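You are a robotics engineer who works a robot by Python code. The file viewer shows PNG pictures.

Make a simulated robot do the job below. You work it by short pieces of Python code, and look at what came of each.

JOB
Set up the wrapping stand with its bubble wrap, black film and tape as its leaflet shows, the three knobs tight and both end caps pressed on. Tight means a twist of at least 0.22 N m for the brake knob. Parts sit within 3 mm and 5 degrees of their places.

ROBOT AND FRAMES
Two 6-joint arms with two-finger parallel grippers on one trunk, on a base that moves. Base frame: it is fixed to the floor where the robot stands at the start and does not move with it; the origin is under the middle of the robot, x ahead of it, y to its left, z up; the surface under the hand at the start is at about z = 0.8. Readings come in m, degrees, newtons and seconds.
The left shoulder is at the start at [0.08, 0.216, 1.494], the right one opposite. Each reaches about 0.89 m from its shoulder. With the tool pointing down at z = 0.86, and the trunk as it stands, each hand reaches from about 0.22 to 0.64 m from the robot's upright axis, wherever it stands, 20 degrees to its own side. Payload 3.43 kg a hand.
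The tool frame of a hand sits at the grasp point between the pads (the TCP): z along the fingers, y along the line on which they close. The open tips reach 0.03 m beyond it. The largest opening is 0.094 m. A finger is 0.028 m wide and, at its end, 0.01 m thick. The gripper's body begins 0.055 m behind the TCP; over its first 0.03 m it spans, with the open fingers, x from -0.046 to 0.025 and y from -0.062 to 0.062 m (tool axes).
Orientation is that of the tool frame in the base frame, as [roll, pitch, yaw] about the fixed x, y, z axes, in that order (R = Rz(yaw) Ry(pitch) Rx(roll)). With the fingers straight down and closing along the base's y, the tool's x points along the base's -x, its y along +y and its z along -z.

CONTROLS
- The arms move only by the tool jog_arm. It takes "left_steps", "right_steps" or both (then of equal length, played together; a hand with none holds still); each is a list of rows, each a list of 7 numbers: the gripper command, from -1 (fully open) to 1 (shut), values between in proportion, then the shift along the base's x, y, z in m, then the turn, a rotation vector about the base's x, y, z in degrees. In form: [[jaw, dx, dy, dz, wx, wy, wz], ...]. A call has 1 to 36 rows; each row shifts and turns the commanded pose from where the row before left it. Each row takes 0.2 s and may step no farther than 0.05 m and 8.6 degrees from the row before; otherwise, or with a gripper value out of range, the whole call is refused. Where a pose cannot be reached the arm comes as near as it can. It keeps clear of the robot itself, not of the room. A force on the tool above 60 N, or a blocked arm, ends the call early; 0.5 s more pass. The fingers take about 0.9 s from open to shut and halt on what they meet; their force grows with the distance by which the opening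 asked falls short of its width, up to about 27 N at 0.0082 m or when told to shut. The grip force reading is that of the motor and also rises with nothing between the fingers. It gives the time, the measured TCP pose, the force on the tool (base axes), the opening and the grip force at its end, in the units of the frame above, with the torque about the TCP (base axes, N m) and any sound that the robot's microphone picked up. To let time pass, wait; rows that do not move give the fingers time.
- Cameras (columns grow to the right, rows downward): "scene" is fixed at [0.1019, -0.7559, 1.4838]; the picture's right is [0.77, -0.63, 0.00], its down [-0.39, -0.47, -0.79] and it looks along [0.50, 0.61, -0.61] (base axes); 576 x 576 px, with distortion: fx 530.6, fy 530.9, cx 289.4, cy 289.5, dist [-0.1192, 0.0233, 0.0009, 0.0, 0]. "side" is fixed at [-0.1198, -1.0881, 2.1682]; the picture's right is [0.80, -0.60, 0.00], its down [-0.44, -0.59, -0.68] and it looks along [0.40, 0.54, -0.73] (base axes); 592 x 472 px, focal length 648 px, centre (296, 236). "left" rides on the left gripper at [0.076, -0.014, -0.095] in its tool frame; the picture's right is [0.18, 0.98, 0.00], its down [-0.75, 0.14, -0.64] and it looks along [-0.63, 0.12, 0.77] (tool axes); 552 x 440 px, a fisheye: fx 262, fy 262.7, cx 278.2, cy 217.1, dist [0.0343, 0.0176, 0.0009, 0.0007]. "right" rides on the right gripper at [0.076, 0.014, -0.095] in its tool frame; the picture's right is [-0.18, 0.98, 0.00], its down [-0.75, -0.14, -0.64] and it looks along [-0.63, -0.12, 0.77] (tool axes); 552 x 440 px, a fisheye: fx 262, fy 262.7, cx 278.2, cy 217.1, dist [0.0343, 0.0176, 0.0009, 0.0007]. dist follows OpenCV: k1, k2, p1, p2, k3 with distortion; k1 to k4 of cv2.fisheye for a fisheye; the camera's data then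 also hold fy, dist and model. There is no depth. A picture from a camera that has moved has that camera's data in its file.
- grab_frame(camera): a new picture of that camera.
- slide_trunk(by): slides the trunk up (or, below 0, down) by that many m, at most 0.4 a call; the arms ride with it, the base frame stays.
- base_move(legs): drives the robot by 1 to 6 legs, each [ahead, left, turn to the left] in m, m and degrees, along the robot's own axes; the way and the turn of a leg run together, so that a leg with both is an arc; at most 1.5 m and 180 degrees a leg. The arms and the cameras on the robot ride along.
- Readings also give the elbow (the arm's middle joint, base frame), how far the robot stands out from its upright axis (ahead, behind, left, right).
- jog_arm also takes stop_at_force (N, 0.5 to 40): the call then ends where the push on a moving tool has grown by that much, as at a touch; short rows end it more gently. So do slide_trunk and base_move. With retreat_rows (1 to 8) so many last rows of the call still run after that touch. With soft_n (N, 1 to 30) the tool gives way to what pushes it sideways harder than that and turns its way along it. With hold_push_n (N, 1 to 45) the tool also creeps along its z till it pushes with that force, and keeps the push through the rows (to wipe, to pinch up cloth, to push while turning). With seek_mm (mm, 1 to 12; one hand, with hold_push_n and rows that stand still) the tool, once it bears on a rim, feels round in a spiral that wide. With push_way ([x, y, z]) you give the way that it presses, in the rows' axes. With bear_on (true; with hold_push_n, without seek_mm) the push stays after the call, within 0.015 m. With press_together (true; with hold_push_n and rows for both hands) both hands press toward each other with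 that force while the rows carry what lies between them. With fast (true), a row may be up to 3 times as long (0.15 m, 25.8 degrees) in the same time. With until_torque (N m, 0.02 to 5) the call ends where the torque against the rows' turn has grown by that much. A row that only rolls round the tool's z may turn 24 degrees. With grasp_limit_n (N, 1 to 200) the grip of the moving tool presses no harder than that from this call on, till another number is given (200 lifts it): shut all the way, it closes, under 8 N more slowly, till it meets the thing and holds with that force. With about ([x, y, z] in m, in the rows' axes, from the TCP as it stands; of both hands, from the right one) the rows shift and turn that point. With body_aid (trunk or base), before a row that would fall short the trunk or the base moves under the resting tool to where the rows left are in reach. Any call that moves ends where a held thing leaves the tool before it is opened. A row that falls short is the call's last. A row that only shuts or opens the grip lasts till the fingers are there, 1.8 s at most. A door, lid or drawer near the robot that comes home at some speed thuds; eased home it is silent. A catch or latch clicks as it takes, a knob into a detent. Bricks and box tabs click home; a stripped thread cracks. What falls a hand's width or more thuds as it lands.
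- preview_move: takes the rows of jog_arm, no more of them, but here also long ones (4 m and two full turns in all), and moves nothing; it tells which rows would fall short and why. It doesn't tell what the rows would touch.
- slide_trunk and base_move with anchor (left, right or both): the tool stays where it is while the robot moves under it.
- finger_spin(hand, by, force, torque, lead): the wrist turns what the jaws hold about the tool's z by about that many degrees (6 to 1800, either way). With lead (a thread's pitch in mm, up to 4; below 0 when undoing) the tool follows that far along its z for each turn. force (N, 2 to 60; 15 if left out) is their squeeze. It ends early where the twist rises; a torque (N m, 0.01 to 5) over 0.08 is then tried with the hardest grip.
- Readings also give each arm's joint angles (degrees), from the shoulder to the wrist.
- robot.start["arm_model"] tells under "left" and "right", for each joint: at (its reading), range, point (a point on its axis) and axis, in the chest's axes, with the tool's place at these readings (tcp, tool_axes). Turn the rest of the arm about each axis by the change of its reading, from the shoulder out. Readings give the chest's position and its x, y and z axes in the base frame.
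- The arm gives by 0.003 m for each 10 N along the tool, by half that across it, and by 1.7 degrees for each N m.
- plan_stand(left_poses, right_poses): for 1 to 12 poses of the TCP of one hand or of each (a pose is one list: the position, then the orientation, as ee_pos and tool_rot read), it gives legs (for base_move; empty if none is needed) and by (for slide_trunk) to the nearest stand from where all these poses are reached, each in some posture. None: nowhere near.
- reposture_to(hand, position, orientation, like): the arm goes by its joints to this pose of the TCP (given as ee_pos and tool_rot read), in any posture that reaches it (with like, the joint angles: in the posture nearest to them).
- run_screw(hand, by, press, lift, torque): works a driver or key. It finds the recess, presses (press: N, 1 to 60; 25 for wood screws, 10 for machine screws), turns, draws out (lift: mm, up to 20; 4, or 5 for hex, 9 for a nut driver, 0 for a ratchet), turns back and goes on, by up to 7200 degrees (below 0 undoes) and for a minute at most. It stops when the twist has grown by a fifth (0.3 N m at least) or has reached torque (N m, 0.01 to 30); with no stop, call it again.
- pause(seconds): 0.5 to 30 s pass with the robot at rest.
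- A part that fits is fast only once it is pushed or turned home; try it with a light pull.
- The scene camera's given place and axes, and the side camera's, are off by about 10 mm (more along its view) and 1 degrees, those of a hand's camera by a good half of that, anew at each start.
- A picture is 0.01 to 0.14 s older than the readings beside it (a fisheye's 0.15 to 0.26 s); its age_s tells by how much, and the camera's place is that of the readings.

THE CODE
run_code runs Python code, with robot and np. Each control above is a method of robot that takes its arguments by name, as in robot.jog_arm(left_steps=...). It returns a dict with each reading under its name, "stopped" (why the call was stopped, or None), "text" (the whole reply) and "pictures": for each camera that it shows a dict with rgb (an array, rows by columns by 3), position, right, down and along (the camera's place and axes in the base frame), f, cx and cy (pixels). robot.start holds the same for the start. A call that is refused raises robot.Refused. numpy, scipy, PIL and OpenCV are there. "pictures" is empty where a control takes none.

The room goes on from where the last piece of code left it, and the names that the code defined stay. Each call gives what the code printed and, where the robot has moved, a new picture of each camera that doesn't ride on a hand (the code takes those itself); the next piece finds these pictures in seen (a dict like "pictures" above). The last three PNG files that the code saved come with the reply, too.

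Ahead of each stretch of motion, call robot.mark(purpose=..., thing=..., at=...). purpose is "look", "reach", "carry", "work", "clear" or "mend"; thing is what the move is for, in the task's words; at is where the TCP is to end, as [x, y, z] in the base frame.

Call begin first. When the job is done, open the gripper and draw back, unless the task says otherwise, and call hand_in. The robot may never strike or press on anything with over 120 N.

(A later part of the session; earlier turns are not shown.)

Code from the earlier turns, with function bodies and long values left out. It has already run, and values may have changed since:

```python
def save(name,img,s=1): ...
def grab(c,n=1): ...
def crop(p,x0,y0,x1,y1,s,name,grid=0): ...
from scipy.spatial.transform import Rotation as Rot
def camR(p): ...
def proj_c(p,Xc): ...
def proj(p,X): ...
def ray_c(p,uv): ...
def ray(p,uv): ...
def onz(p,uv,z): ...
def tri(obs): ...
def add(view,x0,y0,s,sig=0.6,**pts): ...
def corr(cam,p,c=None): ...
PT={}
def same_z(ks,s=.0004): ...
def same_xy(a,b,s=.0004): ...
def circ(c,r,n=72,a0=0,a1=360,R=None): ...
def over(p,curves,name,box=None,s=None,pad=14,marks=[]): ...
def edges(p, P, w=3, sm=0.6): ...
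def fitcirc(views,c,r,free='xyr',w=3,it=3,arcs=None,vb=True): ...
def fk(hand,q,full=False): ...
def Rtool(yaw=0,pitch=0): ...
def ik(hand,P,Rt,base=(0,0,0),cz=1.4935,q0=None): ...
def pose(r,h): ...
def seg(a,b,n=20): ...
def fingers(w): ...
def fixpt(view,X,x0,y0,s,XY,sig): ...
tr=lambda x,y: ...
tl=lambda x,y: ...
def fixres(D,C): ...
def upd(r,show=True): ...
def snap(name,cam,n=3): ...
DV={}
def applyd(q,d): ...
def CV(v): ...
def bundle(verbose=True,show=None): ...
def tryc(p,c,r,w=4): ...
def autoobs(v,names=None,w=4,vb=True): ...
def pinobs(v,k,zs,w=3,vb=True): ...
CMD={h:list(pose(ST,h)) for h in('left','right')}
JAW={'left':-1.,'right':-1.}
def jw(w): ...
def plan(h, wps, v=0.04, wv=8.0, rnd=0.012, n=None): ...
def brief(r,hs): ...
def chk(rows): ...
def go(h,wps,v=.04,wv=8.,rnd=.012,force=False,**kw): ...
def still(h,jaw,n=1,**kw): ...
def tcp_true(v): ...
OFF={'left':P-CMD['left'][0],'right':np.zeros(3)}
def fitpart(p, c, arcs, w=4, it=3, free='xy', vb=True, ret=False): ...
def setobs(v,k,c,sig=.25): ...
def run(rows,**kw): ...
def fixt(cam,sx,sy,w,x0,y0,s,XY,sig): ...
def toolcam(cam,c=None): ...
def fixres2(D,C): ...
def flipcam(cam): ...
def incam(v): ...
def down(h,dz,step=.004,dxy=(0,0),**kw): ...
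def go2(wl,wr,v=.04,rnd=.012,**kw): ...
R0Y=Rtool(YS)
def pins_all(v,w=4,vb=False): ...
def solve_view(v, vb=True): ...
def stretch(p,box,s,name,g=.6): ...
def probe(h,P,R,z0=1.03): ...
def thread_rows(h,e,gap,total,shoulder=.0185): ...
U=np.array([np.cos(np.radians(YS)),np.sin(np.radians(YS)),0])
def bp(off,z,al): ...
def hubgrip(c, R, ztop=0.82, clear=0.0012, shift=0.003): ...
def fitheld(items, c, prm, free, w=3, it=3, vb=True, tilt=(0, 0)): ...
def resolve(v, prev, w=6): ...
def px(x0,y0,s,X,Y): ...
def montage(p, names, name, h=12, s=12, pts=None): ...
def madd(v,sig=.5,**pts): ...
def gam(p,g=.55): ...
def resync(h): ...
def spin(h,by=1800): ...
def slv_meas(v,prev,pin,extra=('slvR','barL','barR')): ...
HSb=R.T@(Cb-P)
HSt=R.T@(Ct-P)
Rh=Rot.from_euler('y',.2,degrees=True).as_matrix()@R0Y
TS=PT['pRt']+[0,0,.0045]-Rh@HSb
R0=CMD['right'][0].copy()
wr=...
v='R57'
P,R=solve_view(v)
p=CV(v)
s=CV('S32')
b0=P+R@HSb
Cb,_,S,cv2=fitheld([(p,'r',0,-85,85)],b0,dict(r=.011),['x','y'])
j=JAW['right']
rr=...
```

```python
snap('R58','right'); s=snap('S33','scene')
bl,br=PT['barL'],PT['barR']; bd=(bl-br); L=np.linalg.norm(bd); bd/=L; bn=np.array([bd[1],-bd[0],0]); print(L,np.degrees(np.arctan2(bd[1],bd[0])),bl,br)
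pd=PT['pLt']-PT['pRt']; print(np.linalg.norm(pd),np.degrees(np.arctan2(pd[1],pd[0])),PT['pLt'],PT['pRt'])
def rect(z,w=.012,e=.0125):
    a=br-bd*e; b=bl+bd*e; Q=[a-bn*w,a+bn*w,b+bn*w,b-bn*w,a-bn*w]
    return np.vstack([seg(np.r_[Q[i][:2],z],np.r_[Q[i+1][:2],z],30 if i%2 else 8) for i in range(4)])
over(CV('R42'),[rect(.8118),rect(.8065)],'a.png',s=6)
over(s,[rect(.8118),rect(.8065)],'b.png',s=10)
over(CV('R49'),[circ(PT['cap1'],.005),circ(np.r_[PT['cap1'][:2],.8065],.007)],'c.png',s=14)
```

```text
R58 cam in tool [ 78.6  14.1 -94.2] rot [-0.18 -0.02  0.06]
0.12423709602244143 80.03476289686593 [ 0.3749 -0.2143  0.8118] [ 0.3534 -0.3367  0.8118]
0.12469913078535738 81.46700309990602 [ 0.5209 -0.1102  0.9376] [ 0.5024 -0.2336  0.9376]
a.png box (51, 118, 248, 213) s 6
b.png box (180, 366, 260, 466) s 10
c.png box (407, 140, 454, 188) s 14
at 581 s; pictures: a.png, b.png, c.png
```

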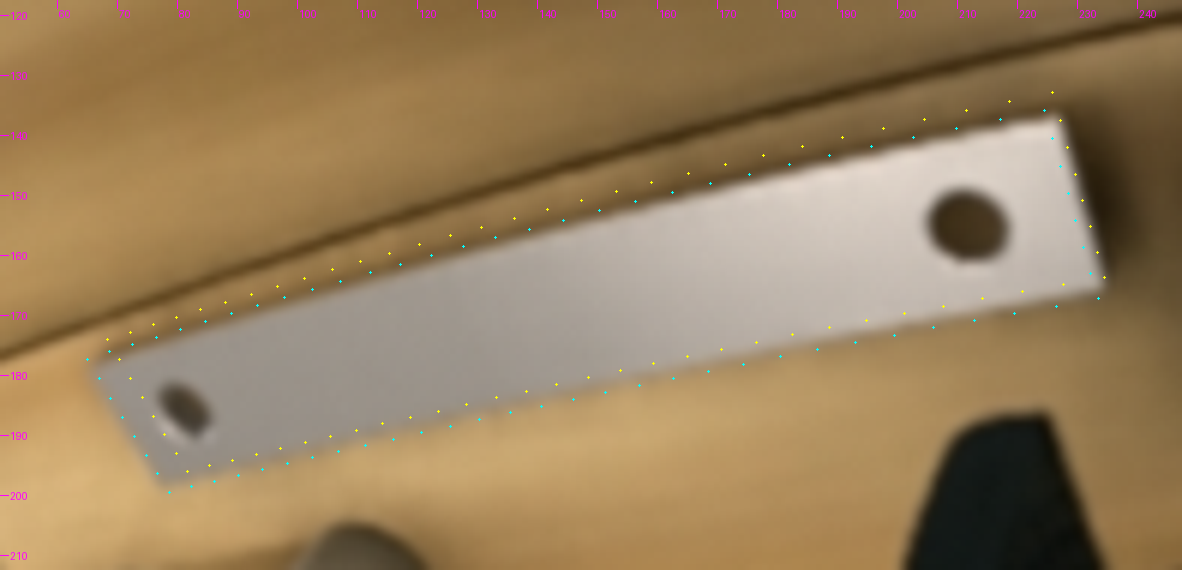

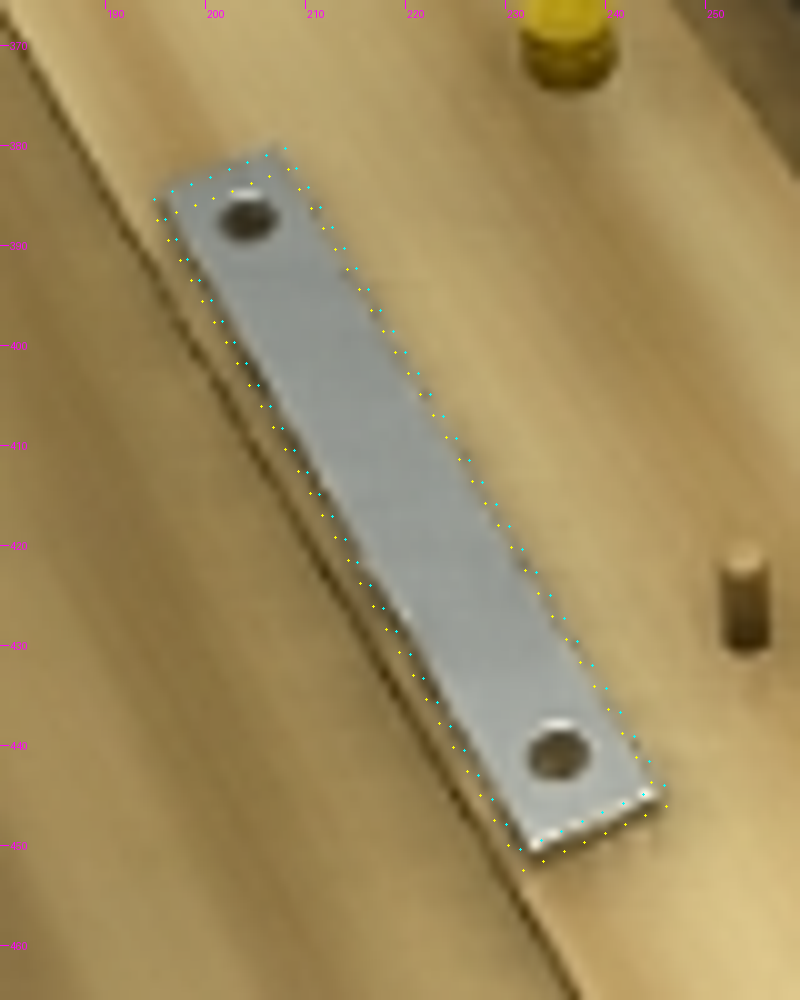

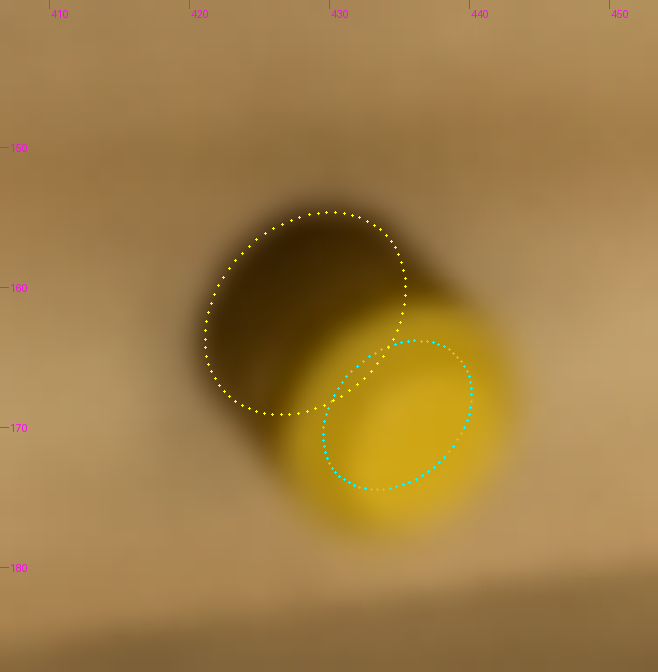

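```python
OFF['right']=np.array([-.0005,-.0012,.0015]); resync('right'); JAW['right']=1
robot.mark(purpose='clear',thing='second sleeve',at=[.47,-.228,.955])
r=run({'right':[[jw(.034),0,0,0,0,0,0]]})
YB=np.degrees(np.arctan2(bd[1],bd[0]))-180; RB=Rtool(YB); bc=(bl+br)/2; HBv=np.r_[bc[:2],.862]
R0=CMD['right'][0].copy()
wr=[(R0+[0,0,.018],R0Y,None),(R0-U*.05+[0,0,.045],R0Y,None),(np.r_[bc[:2]+[.015,.005],.925],Rtool(-70),None),(HBv-OFF['right'],RB,jw(.036))]
robot.mark(purpose='reach',thing='flat bar',at=[bc[0],bc[1],.837])
r=go('right',wr,v=.03,rnd=.009)
v='R59'; p=snap(v,'right'); autoobs(v,['barL','barR'],w=7); P,R=solve_view(v); p=CV(v); print(np.round((bc-P)*1e3,1))
over(p,[circ(bl,.0045),circ(br,.0045),rect(.8118,.011,.014),np.array([PT[k] for k in('plNR','trNR','trFR','cap1','cap2','pRt')])],'a.png',box=(0,0,552,440),s=2)
```

```text
right pos [ 0.5038 -0.2327  0.9019] -cmd [-0.2 -1.3  1.2] rot [0. 0. 0.] F [0.4, 0.1, 0.1] T [-0.02, 0.02, 0.01] w 0.0334 ff 0.1
t 581.2 chest [0.0689, -0.0012, 1.5053] stopped None | right joints allow a turn about the tool's z of: [160.0, -180.0]
right pos [ 0.3647 -0.2763  0.8627] -cmd [ 0.1 -2.   2.2] rot [-0.2   0.03  0.27] F [-0.6, -0.7, 0.5] T [0.0, -0.04, 0.02] w 0.0408 ff 0.1
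t 585.2 chest [0.0687, -0.0011, 1.5053] stopped None | right joints allow a turn about the tool's z of: [80.0, -260.0]
R59 cam in tool [ 77.1  13.9 -95.4] rot [-0.    0.06  0.17]
R59 barL[-0.5  1.4] barR[0.3 1. ]
R59 n 2 0 rms 1.00 sd [0.29 0.28 0.4 ] tcp [ 0.3633 -0.2763  0.8638] off [-1.3 -2.   3.3] rot [-0.18  0.01 -0.1 ]
[  0.8   0.8 -52. ]
a.png box (0, 0, 552, 440) s 2
at 585 s; pictures: scene, side, a.png
```

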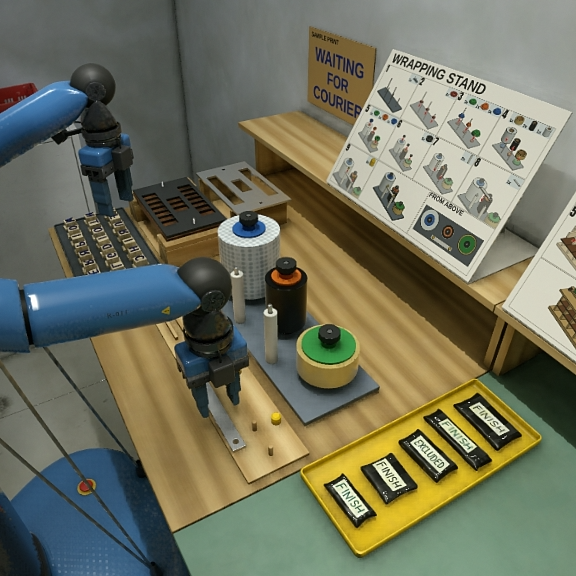

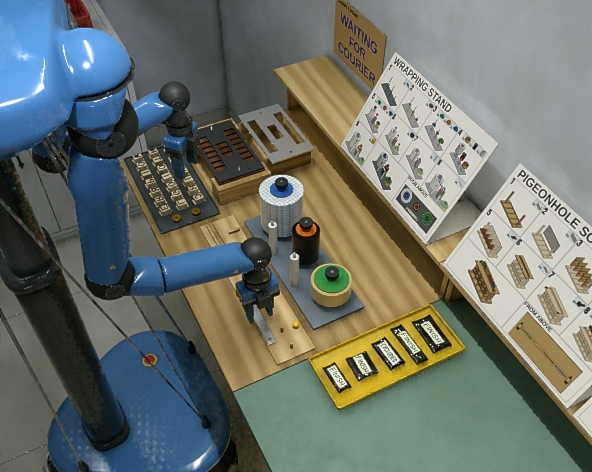

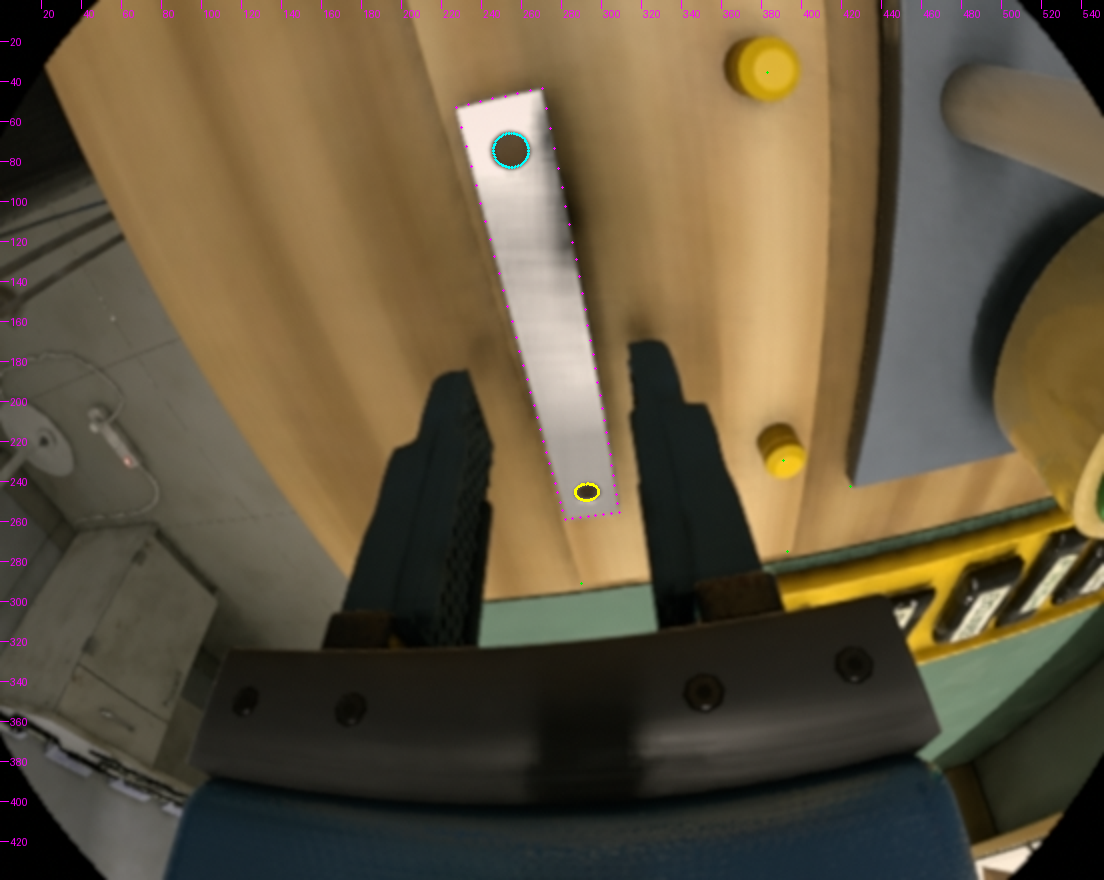

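```python
jb=jw(.032)
rr=[[jb,.0005,.0005,-.004,0,0,0]]+[[jb,0,0,-.0048,0,0,0]]*4+[[jb,0,0,-.0012,0,0,0]]*7
r=run({'right':rr},stop_at_force=2.5)
v='R60'; p=snap(v,'right'); autoobs(v,['barL','barR'],w=7); P,R=solve_view(v); p=CV(v); print(np.round((bc-P)*1e3,1))
s=snap('S34','scene'); crop(s,185,365,265,460,10,'b.png',10)
```

```text
right pos [ 0.3645 -0.2755  0.8358] -cmd [-0.6 -1.7  3.3] rot [-0.2   0.03  0.27] F [0.4, -0.3, 1.1] T [0.02, -0.01, 0.0] w 0.0314 ff 0.0
t 587.8 chest [0.0688, -0.0011, 1.5053] stopped stopped in row 10 (right hand): the force on the tool changed by as much as was asked; the commanded pose now lies on the row's line, as far along as the tool got | right joints allow a turn about the tool's z of: [80.0, -260.0] / stopped in row 10 (right hand): the force on the tool changed by as much as was asked; the commanded pose now lies on the row's line, as far along as the tool got
R60 cam in tool [ 75.5  14.2 -94.4] rot [-0.14  0.09  0.09]
R60 barL[-0.1  0.2] barR[-0.1  0.5]
R60 n 2 0 rms 0.17 sd [0.22 0.2  0.36] tcp [ 0.3636 -0.276   0.8364] off [-1.5 -2.2  4. ] rot [-0.14 -0.12  0.22]
[  0.5   0.5 -24.6]
at 588 s; pictures: scene, side, b.png
```

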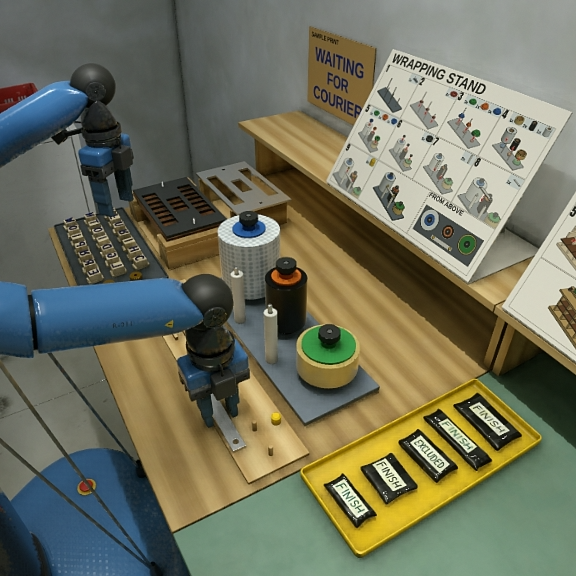

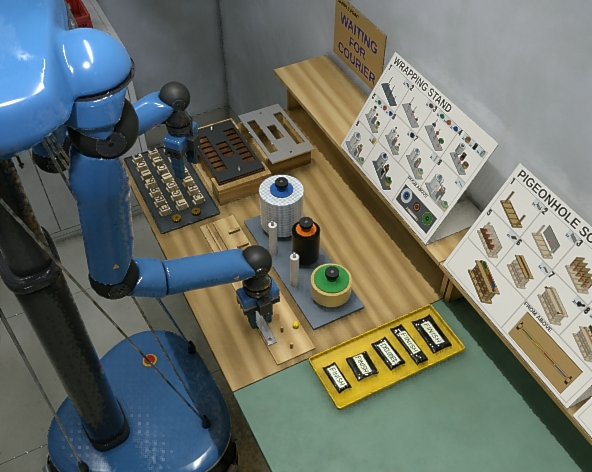

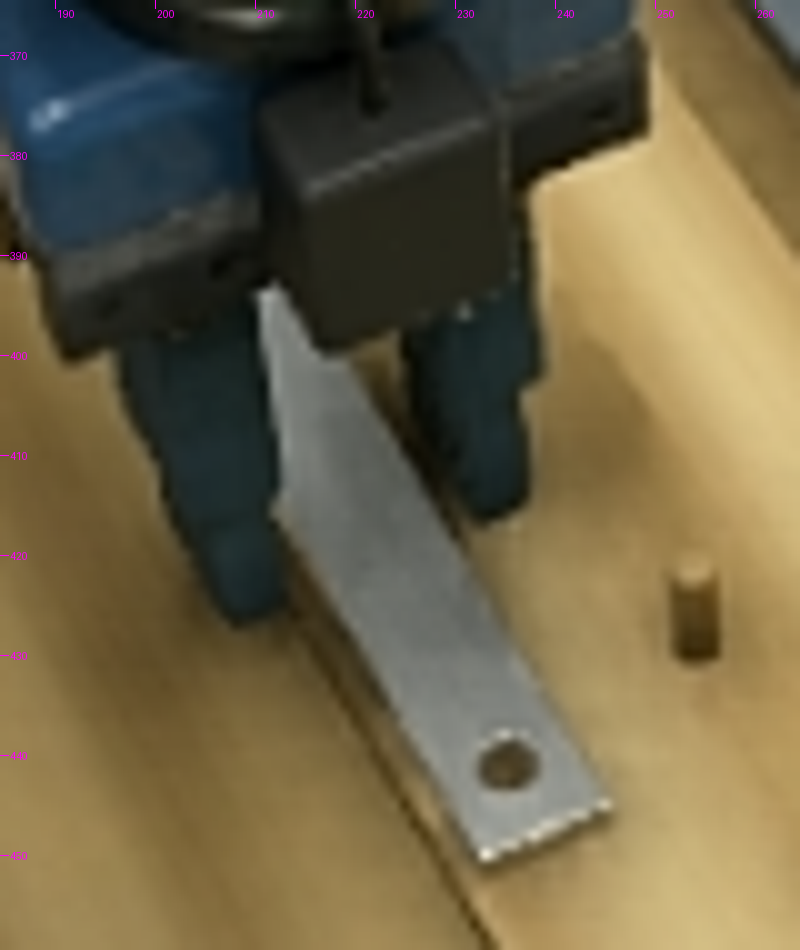

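```python
r=run({'right':[[jb,0,0,.0004,0,0,0],[1,0,0,0,0,0,0]]},grasp_limit_n=200)
v='R61'; p=snap(v,'right'); DV[v]=DV['R60'].copy(); P,R=tcp_true(v); p=CV(v)
def barfit(p,c1,c2,show=None):
    C1,_,S,cv=fitheld([(p,'rh',0,0,360)],c1,dict(rh=.0045),['x','y','rh'],w=3)
    C2,_,S,cv2=fitheld([(p,'rh',0,0,360)],c2,dict(rh=.0045),['x','y','rh'],w=3)
    return C1,C2,cv+cv2
zt=P[2]-.025
C1,C2,cv=barfit(p,np.r_[bl[:2],zt],np.r_[br[:2],zt]); print(C1-P,C2-P,np.linalg.norm(C1-C2))
H1=R.T@(C1-P); H2=R.T@(C2-P); print(H1,H2)
over(p,cv,'a.png',box=(190,20,390,320),s=3)
```

```text
right pos [ 0.3642 -0.2754  0.8358] -cmd [-0.9 -1.6  2.9] rot [-0.1   0.02  0.27] F [-1.1, 0.5, 1.0] T [0.03, 0.02, 0.0] w 0.0209 ff 27.2
t 588.7 chest [0.0686, -0.0011, 1.5053] stopped None | right joints allow a turn about the tool's z of: [80.0, -260.0]
R61 cam in tool [ 75.6  14.3 -94.2] rot [-0.12  0.01  0.1 ]
c [ 0.3746 -0.2142  0.8114] tilt [0. 0.] {'rh': np.float64(4.97)} 90:-0.00/0.07
c [ 0.3521 -0.3365  0.8114] tilt [0. 0.] {'rh': np.float64(4.11)} 64:0.00/0.32
[ 0.0112  0.0616 -0.025 ] [-0.0112 -0.0606 -0.025 ] 0.12431064885181464
[0.0627 0.0006 0.0249] [-0.0616 -0.0008  0.0251]
a.png box (190, 20, 390, 320) s 3
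at 589 s; pictures: scene, side, a.png
```

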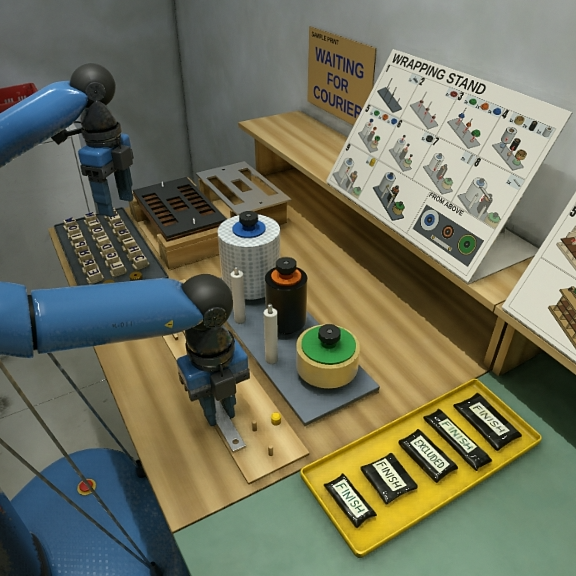

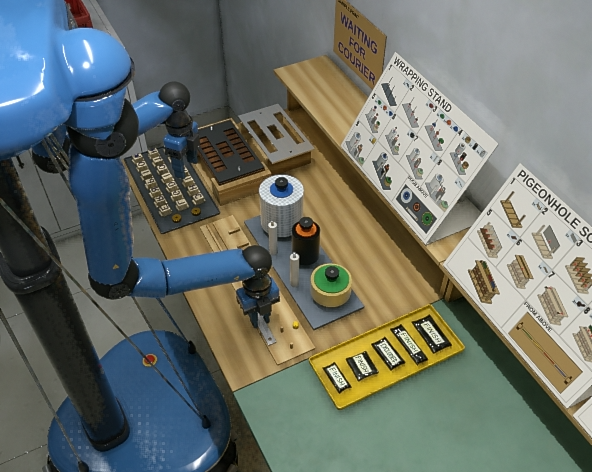

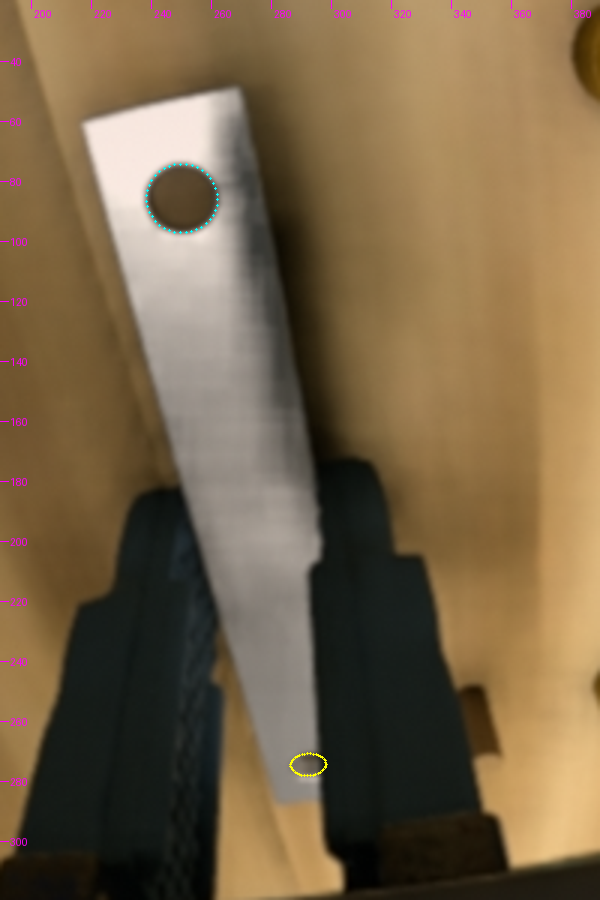

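```python
def bardir(p,P,R,z=.025):
    out=[]
    for y,xs in((-.0107,np.r_[np.linspace(.072,.02,20),np.linspace(-.025,-.07,16)]),(.0113,np.linspace(.072,.025,18))):
        e,_=edges(p,P+np.c_[xs,np.full(len(xs),y),np.full(len(xs),z)]@R.T,2.5)
        Q=(onz(p,e,P[2]-z)-P)@R; c=np.polyfit(Q[:,0],Q[:,1],1); out.append(c); print('edge',np.degrees(c[0]).round(2),(c[1]*1e3).round(2),np.std(Q[:,1]-np.polyval(c,Q[:,0])).round(5))
    return out
ed=bardir(p,P,R)
sl=ed[0][0]; H2=H1+.1245*np.array([-1,-sl,0]); print(H1,H2)
pm=(PT['pLt']+PT['pRt'])/2
# hand yaw that lays the holes on the posts
dw=RB@(H1-H2); dyaw=np.degrees(np.arctan2(pd[1],pd[0])-np.arctan2(dw[1],dw[0]))-.25; print(dyaw)
RB2=Rtool(YB+dyaw); OFF['right']=np.array([-.0012,-.0013,.002])
TBar=pm+[0,0,.004+.0055]-RB2@((H1+H2)/2); print(TBar)
R0=CMD['right'][0].copy()
wr=[(R0+[0,0,.03],RB,None),(np.array([.43,-.225,.975]),RB2,None),(TBar-OFF['right']+[-.02,-.012,.006],RB2,None),(TBar-OFF['right'],RB2,None)]
print(chk({'right':plan('right',wr,.03)}))
```

```text
edge 0.19 -10.45 9e-05
edge -0.06 11.84 0.00011
[0.0627 0.0006 0.0249] [-0.0618  0.0002  0.0249]
1.3768543838017733
[ 0.5112 -0.1723  0.972 ]
every row is in reach
at 589 s; pictures: scene, side
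```

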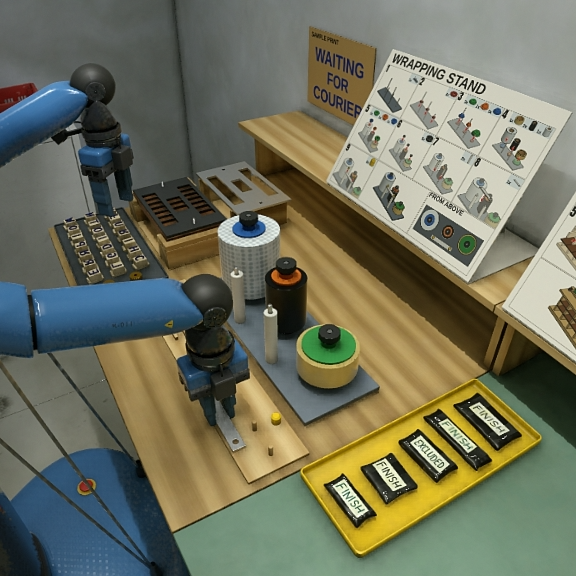

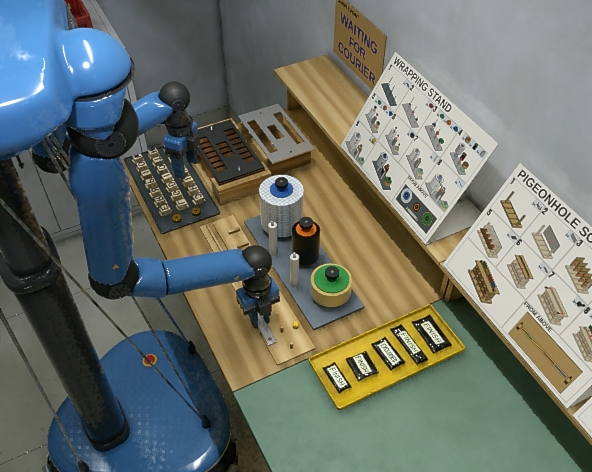

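```python
robot.mark(purpose='carry',thing='flat bar',at=list(TBar-[0,0,.019]))
r=go('right',wr,v=.03)
v='R62'; p=snap(v,'right'); s=snap('S35','scene')
over(p,[np.array([PT[k] for k in('plNR','plNL','sBt','sFt','sTt','pRt','pLt','pRb','trFR','trNR','cap1','cap2')])],'a.png',box=(0,0,552,440),s=2)
montage(p,['pLt','sBt','sFt','sTt','plNR','pRt','trNR','trFR'],'b.png')
crop(s,215,240,300,330,10,'c.png',10)
```

```text
right pos [ 0.5127 -0.1716  0.9733] -cmd [ 0.3 -0.6  3.3] rot [-0.17  0.23 -0.21] F [0.6, -0.5, -0.8] T [0.04, 0.0, 0.01] w 0.0209 ff 27.4
t 591.4 chest [0.0686, -0.0013, 1.5053] stopped None | right joints allow a turn about the tool's z of: [60.0, -270.0]
R62 cam in tool [ 76.   14.4 -94.6] rot [-0.09  0.21  0.1 ]
a.png box (0, 0, 552, 440) s 2
at 591 s; pictures: scene, side, a.png, b.png, c.png
```

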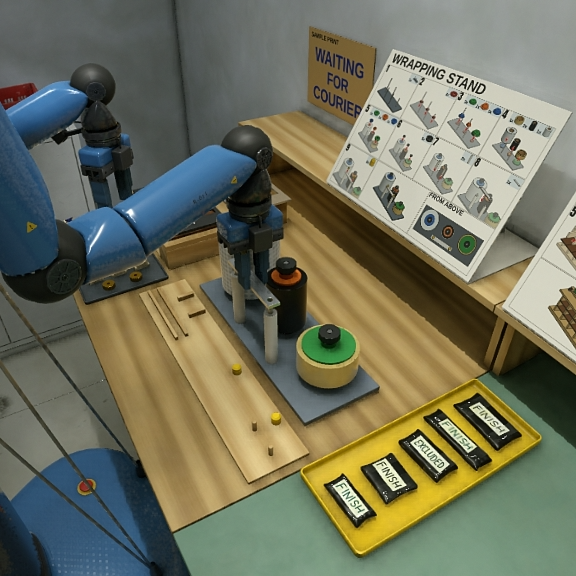

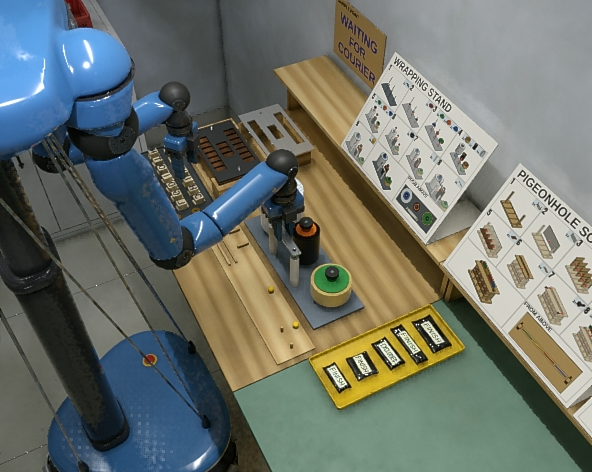

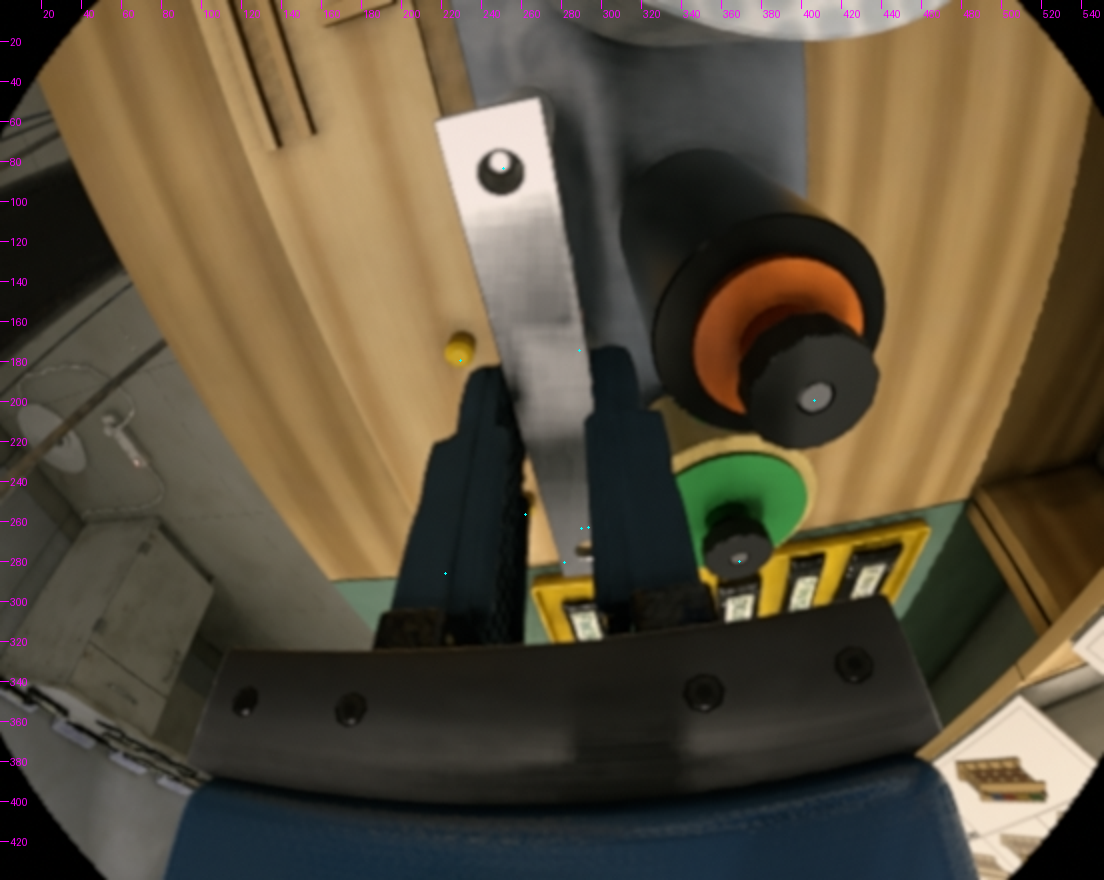

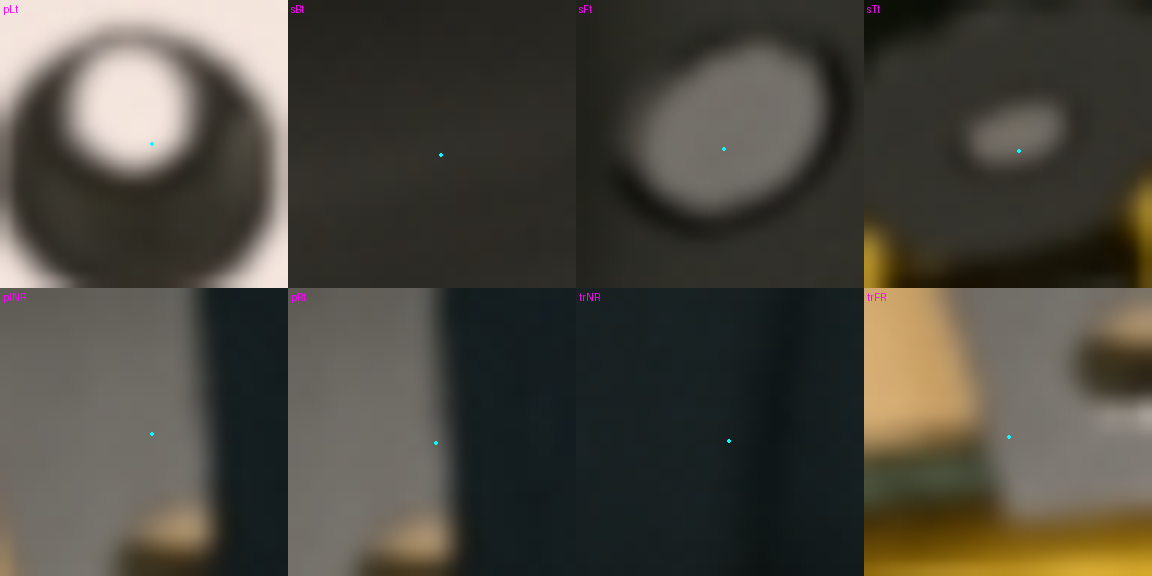

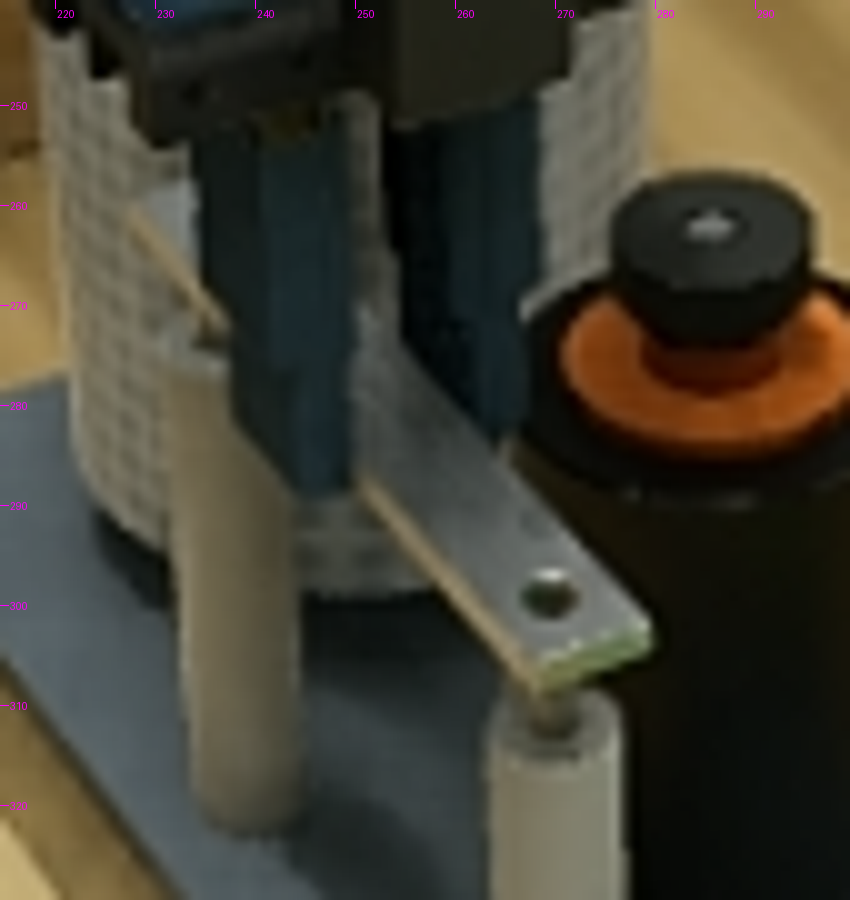

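```python
madd(v,sig=.3,pLt=(131,108)); madd(v,sig=.5,sFt=(735,128),sTt=(1017,133))
P,R=solve_view(v); p=CV(v); s=CV('S35')
C1,_,S,cv=fitheld([(p,'rh',0,0,360)],P+R@H1,dict(rh=.005),['x','y','rh'],w=3)
print('left',np.round((C1-PT['pLt'])*1e3,1),'geo',np.round((P+R@H1-PT['pLt'])*1e3,1),'right geo',np.round((P+R@H2-PT['pRt'])*1e3,1))
ed=bardir(p,P,R)
C2=P+R@H2
over(s,[circ(C2,.005),seg(PT['pRb'],PT['pRt'],40),circ(np.r_[PT['pRt'][:2],.9227],.011)],'c.png',box=(252,283,288,325),s=20)
```

```text
R62 n 3 0 rms 0.89 sd [0.26 0.28 0.44] tcp [ 0.5118 -0.1729  0.9732] off [-0.7 -1.9  3.2] rot [-0.06  0.11 -0.34]
c [ 0.5219 -0.111   0.9482] tilt [0. 0.] {'rh': np.float64(4.94)} 90:-0.00/0.22
left [ 1.  -0.8 10.6] geo [ 1.1 -0.8 10.6] right geo [-0.1 -0.4 10.8]
edge 0.27 -10.62 0.00024
edge 0.16 11.21 7e-05
c.png box (252, 283, 288, 325) s 20
at 591 s; pictures: c.png
```

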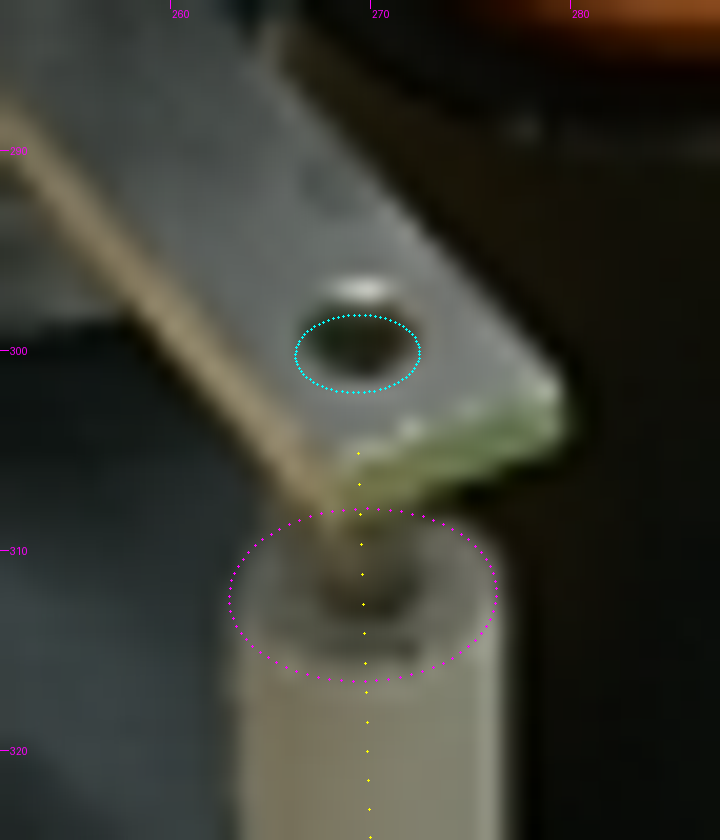

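```python
j=JAW['right']
rr=[[j,-.0003,.0005,-.001,0,0,.45]]+[[j,0,0,-.0016,0,0,0]]*5+[[j,0,0,-.003,0,0,0]]*2+[[j,0,0,-.0016,0,0,0]]*6
print(np.sum(rr,0))
r=run({'right':rr},stop_at_force=4)
v='R63'; p=snap(v,'right'); s=snap('S36','scene'); save('a.png',p['rgb'],2); crop(s,215,245,300,335,10,'c.png',10)
```

```text
[14.     -0.0003  0.0005 -0.0246  0.      0.      0.45  ]
right pos [ 0.513  -0.1714  0.9534] -cmd [ 0.9 -0.9  3.2] rot [-0.08  0.11 -0.16] F [-0.8, 0.3, 0.0] T [-0.02, -0.02, 0.0] w 0.0209 ff 26.5
t 594.6 chest [0.0689, -0.0011, 1.5053] stopped stopped in row 14 (right hand): the force on the tool changed by as much as was asked; the commanded pose now lies on the row's line, as far along as the tool got | right joints allow a turn about the tool's z of: [60.0, -270.0] / stopped in row 14 (right hand): the force on the tool changed by as much as was asked; the commanded pose now lies on the row's line, as far along as the tool got
R63 cam in tool [ 76.2  13.8 -93.8] rot [ 0.01 -0.02 -0.02]
at 595 s; pictures: scene, side, a.png, c.png
```

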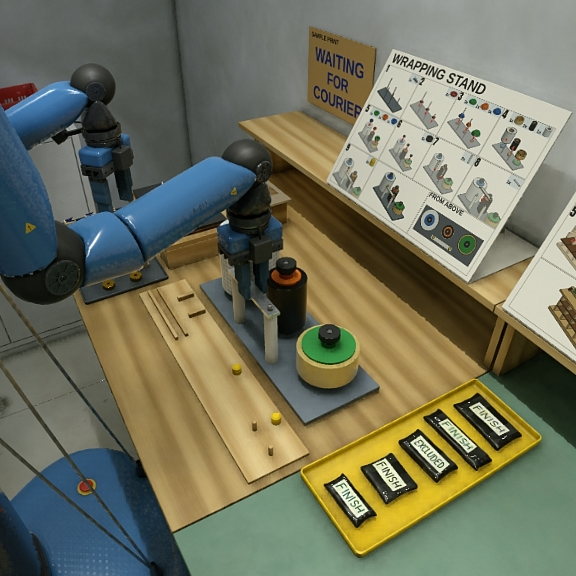

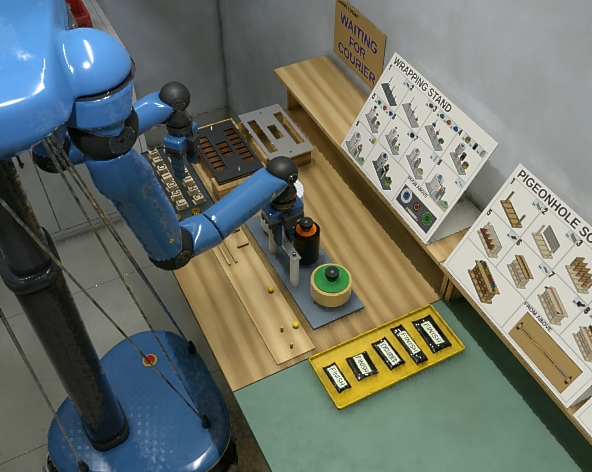

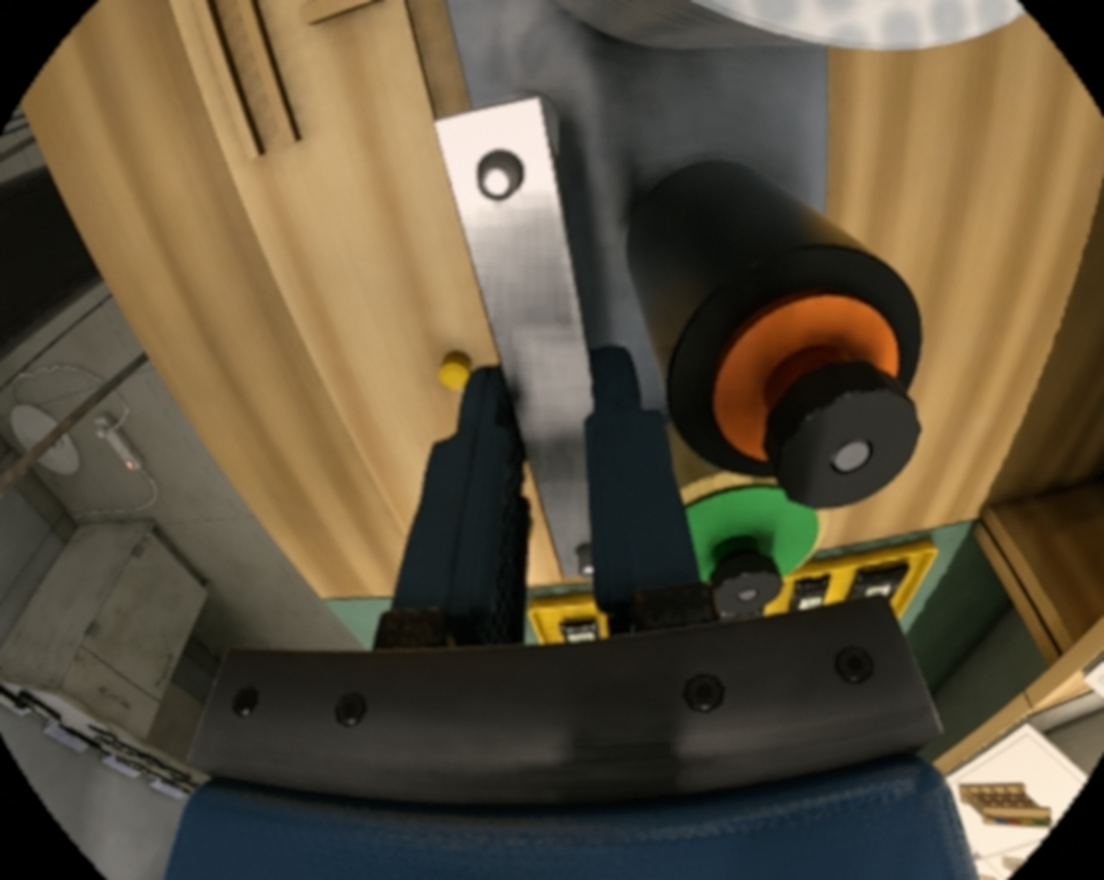

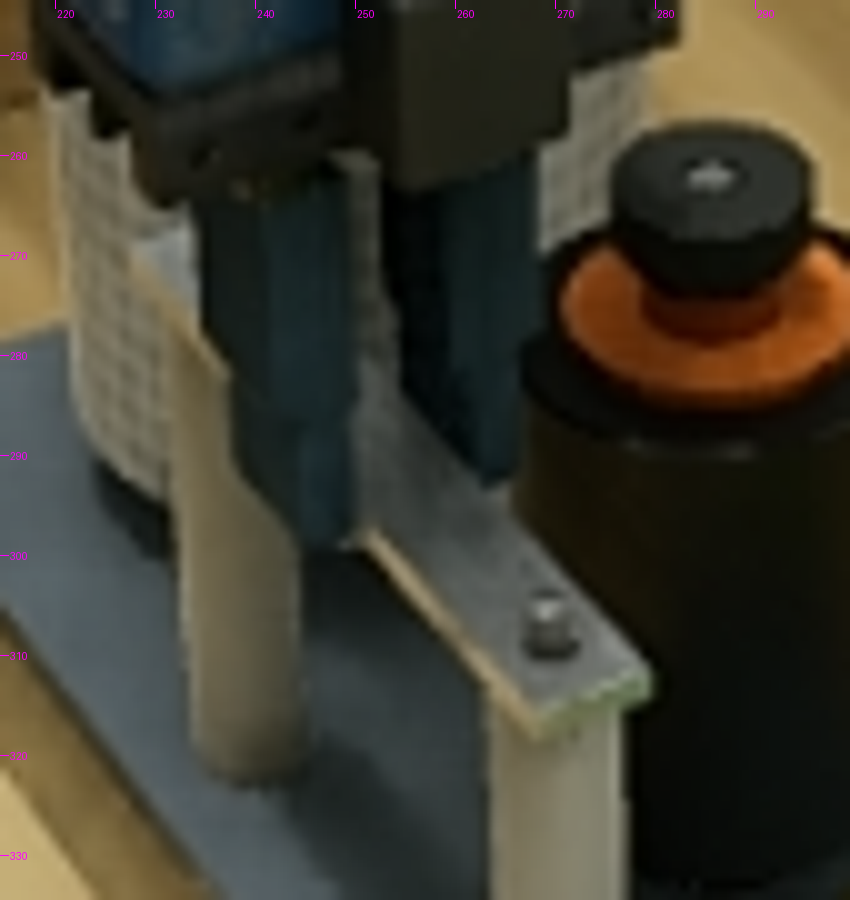

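```python
vs=[CV(n) for n in('R49','R55','R59','R42','S33')]
for k in('cap1','cap2'):
    it=[(q,'r','zs',100,260) for q in vs[:4]]+[(q,'r','zb',-70,70) for q in vs[:2]+vs[3:]]
    C,_,S,cv=fitheld(it,np.r_[PT[k][:2],.82],dict(r=.007,zs=-.002,zb=-.0137),['x','y','r','zs'],w=2.5); PT[k]=C
RC=Rtool(-8.7,10)
def capgrip(c): return hubgrip(c,RC,ztop=.8063,clear=.002,shift=.003)
G1=capgrip(PT['cap1']); print(G1)
OFF['right']=np.array([-.0005,-.0015,.002]); resync('right'); JAW['right']=1
robot.mark(purpose='clear',thing='flat bar',at=[.512,-.172,.98])
r=run({'right':[[jw(.0275),0,0,0,0,0,0]]})
R0=CMD['right'][0].copy()
wr=[(R0+[0,0,.032],RB2,None),(np.array([.445,-.205,.965]),Rtool(-45,5),None),(G1+[-.006,0,.075],RC,None),(G1-.025*RC[:,2]-OFF['right'],RC,None)]
robot.mark(purpose='reach',thing='first end cap',at=list(G1))
r=go('right',wr,v=.03,rnd=.009)
v='R64'; p=snap(v,'right'); s=snap('S37','scene')
over(p,[circ(PT['cap1']-[0,0,.002],.007),circ(PT['cap2']-[0,0,.002],.007),np.array([PT[k] for k in('plNR','plNL','trFR','trNR','trNL','trFL')])],'a.png',box=(0,0,552,440),s=2)
```

```text
c [ 0.4412 -0.2138  0.82  ] tilt [0. 0.] {'r': np.float64(7.61), 'zs': np.float64(-0.88), 'zb': -13.7} 40:0.06/0.11 40:0.09/0.17 38:-0.29/0.57 35:-0.12/0.58 35:-0.01/0.07 35:-0.10/0.07 35:0.01/0.09 35:0.00/0.08
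c [ 0.4277 -0.3417  0.82  ] tilt [0. 0.] {'r': np.float64(7.64), 'zs': np.float64(-0.18), 'zb': -13.7} 7:0.50/0.38 40:0.01/0.21 37:-0.17/0.89 34:0.09/0.38 35:0.00/0.10 35:-0.20/0.14 35:-0.00/0.07
[ 0.4391 -0.2134  0.8403]
right pos [ 0.5104 -0.1719  0.9521] -cmd [-3.1 -2.   0.7] rot [0. 0. 0.] F [-0.1, 0.1, 0.5] T [-0.01, 0.0, 0.01] w 0.028 ff 0.1
t 595.5 chest [0.0686, -0.0011, 1.5053] stopped None | right joints allow a turn about the tool's z of: [60.0, -270.0]
right pos [ 0.4329 -0.2127  0.8645] -cmd [-2.4 -1.4  1.6] rot [0.01 0.1  0.2 ] F [-0.2, -0.1, 0.3] T [0.0, 0.0, -0.01] w 0.028 ff 0.1
t 599.3 chest [0.0686, -0.0011, 1.5053] stopped None | right joints allow a turn about the tool's z of: [160.0, -180.0]
R64 cam in tool [ 76.8  13.6 -93.6] rot [-0.11  0.01 -0.13]
a.png box (0, 0, 552, 440) s 2
at 599 s; pictures: scene, side, a.png
```

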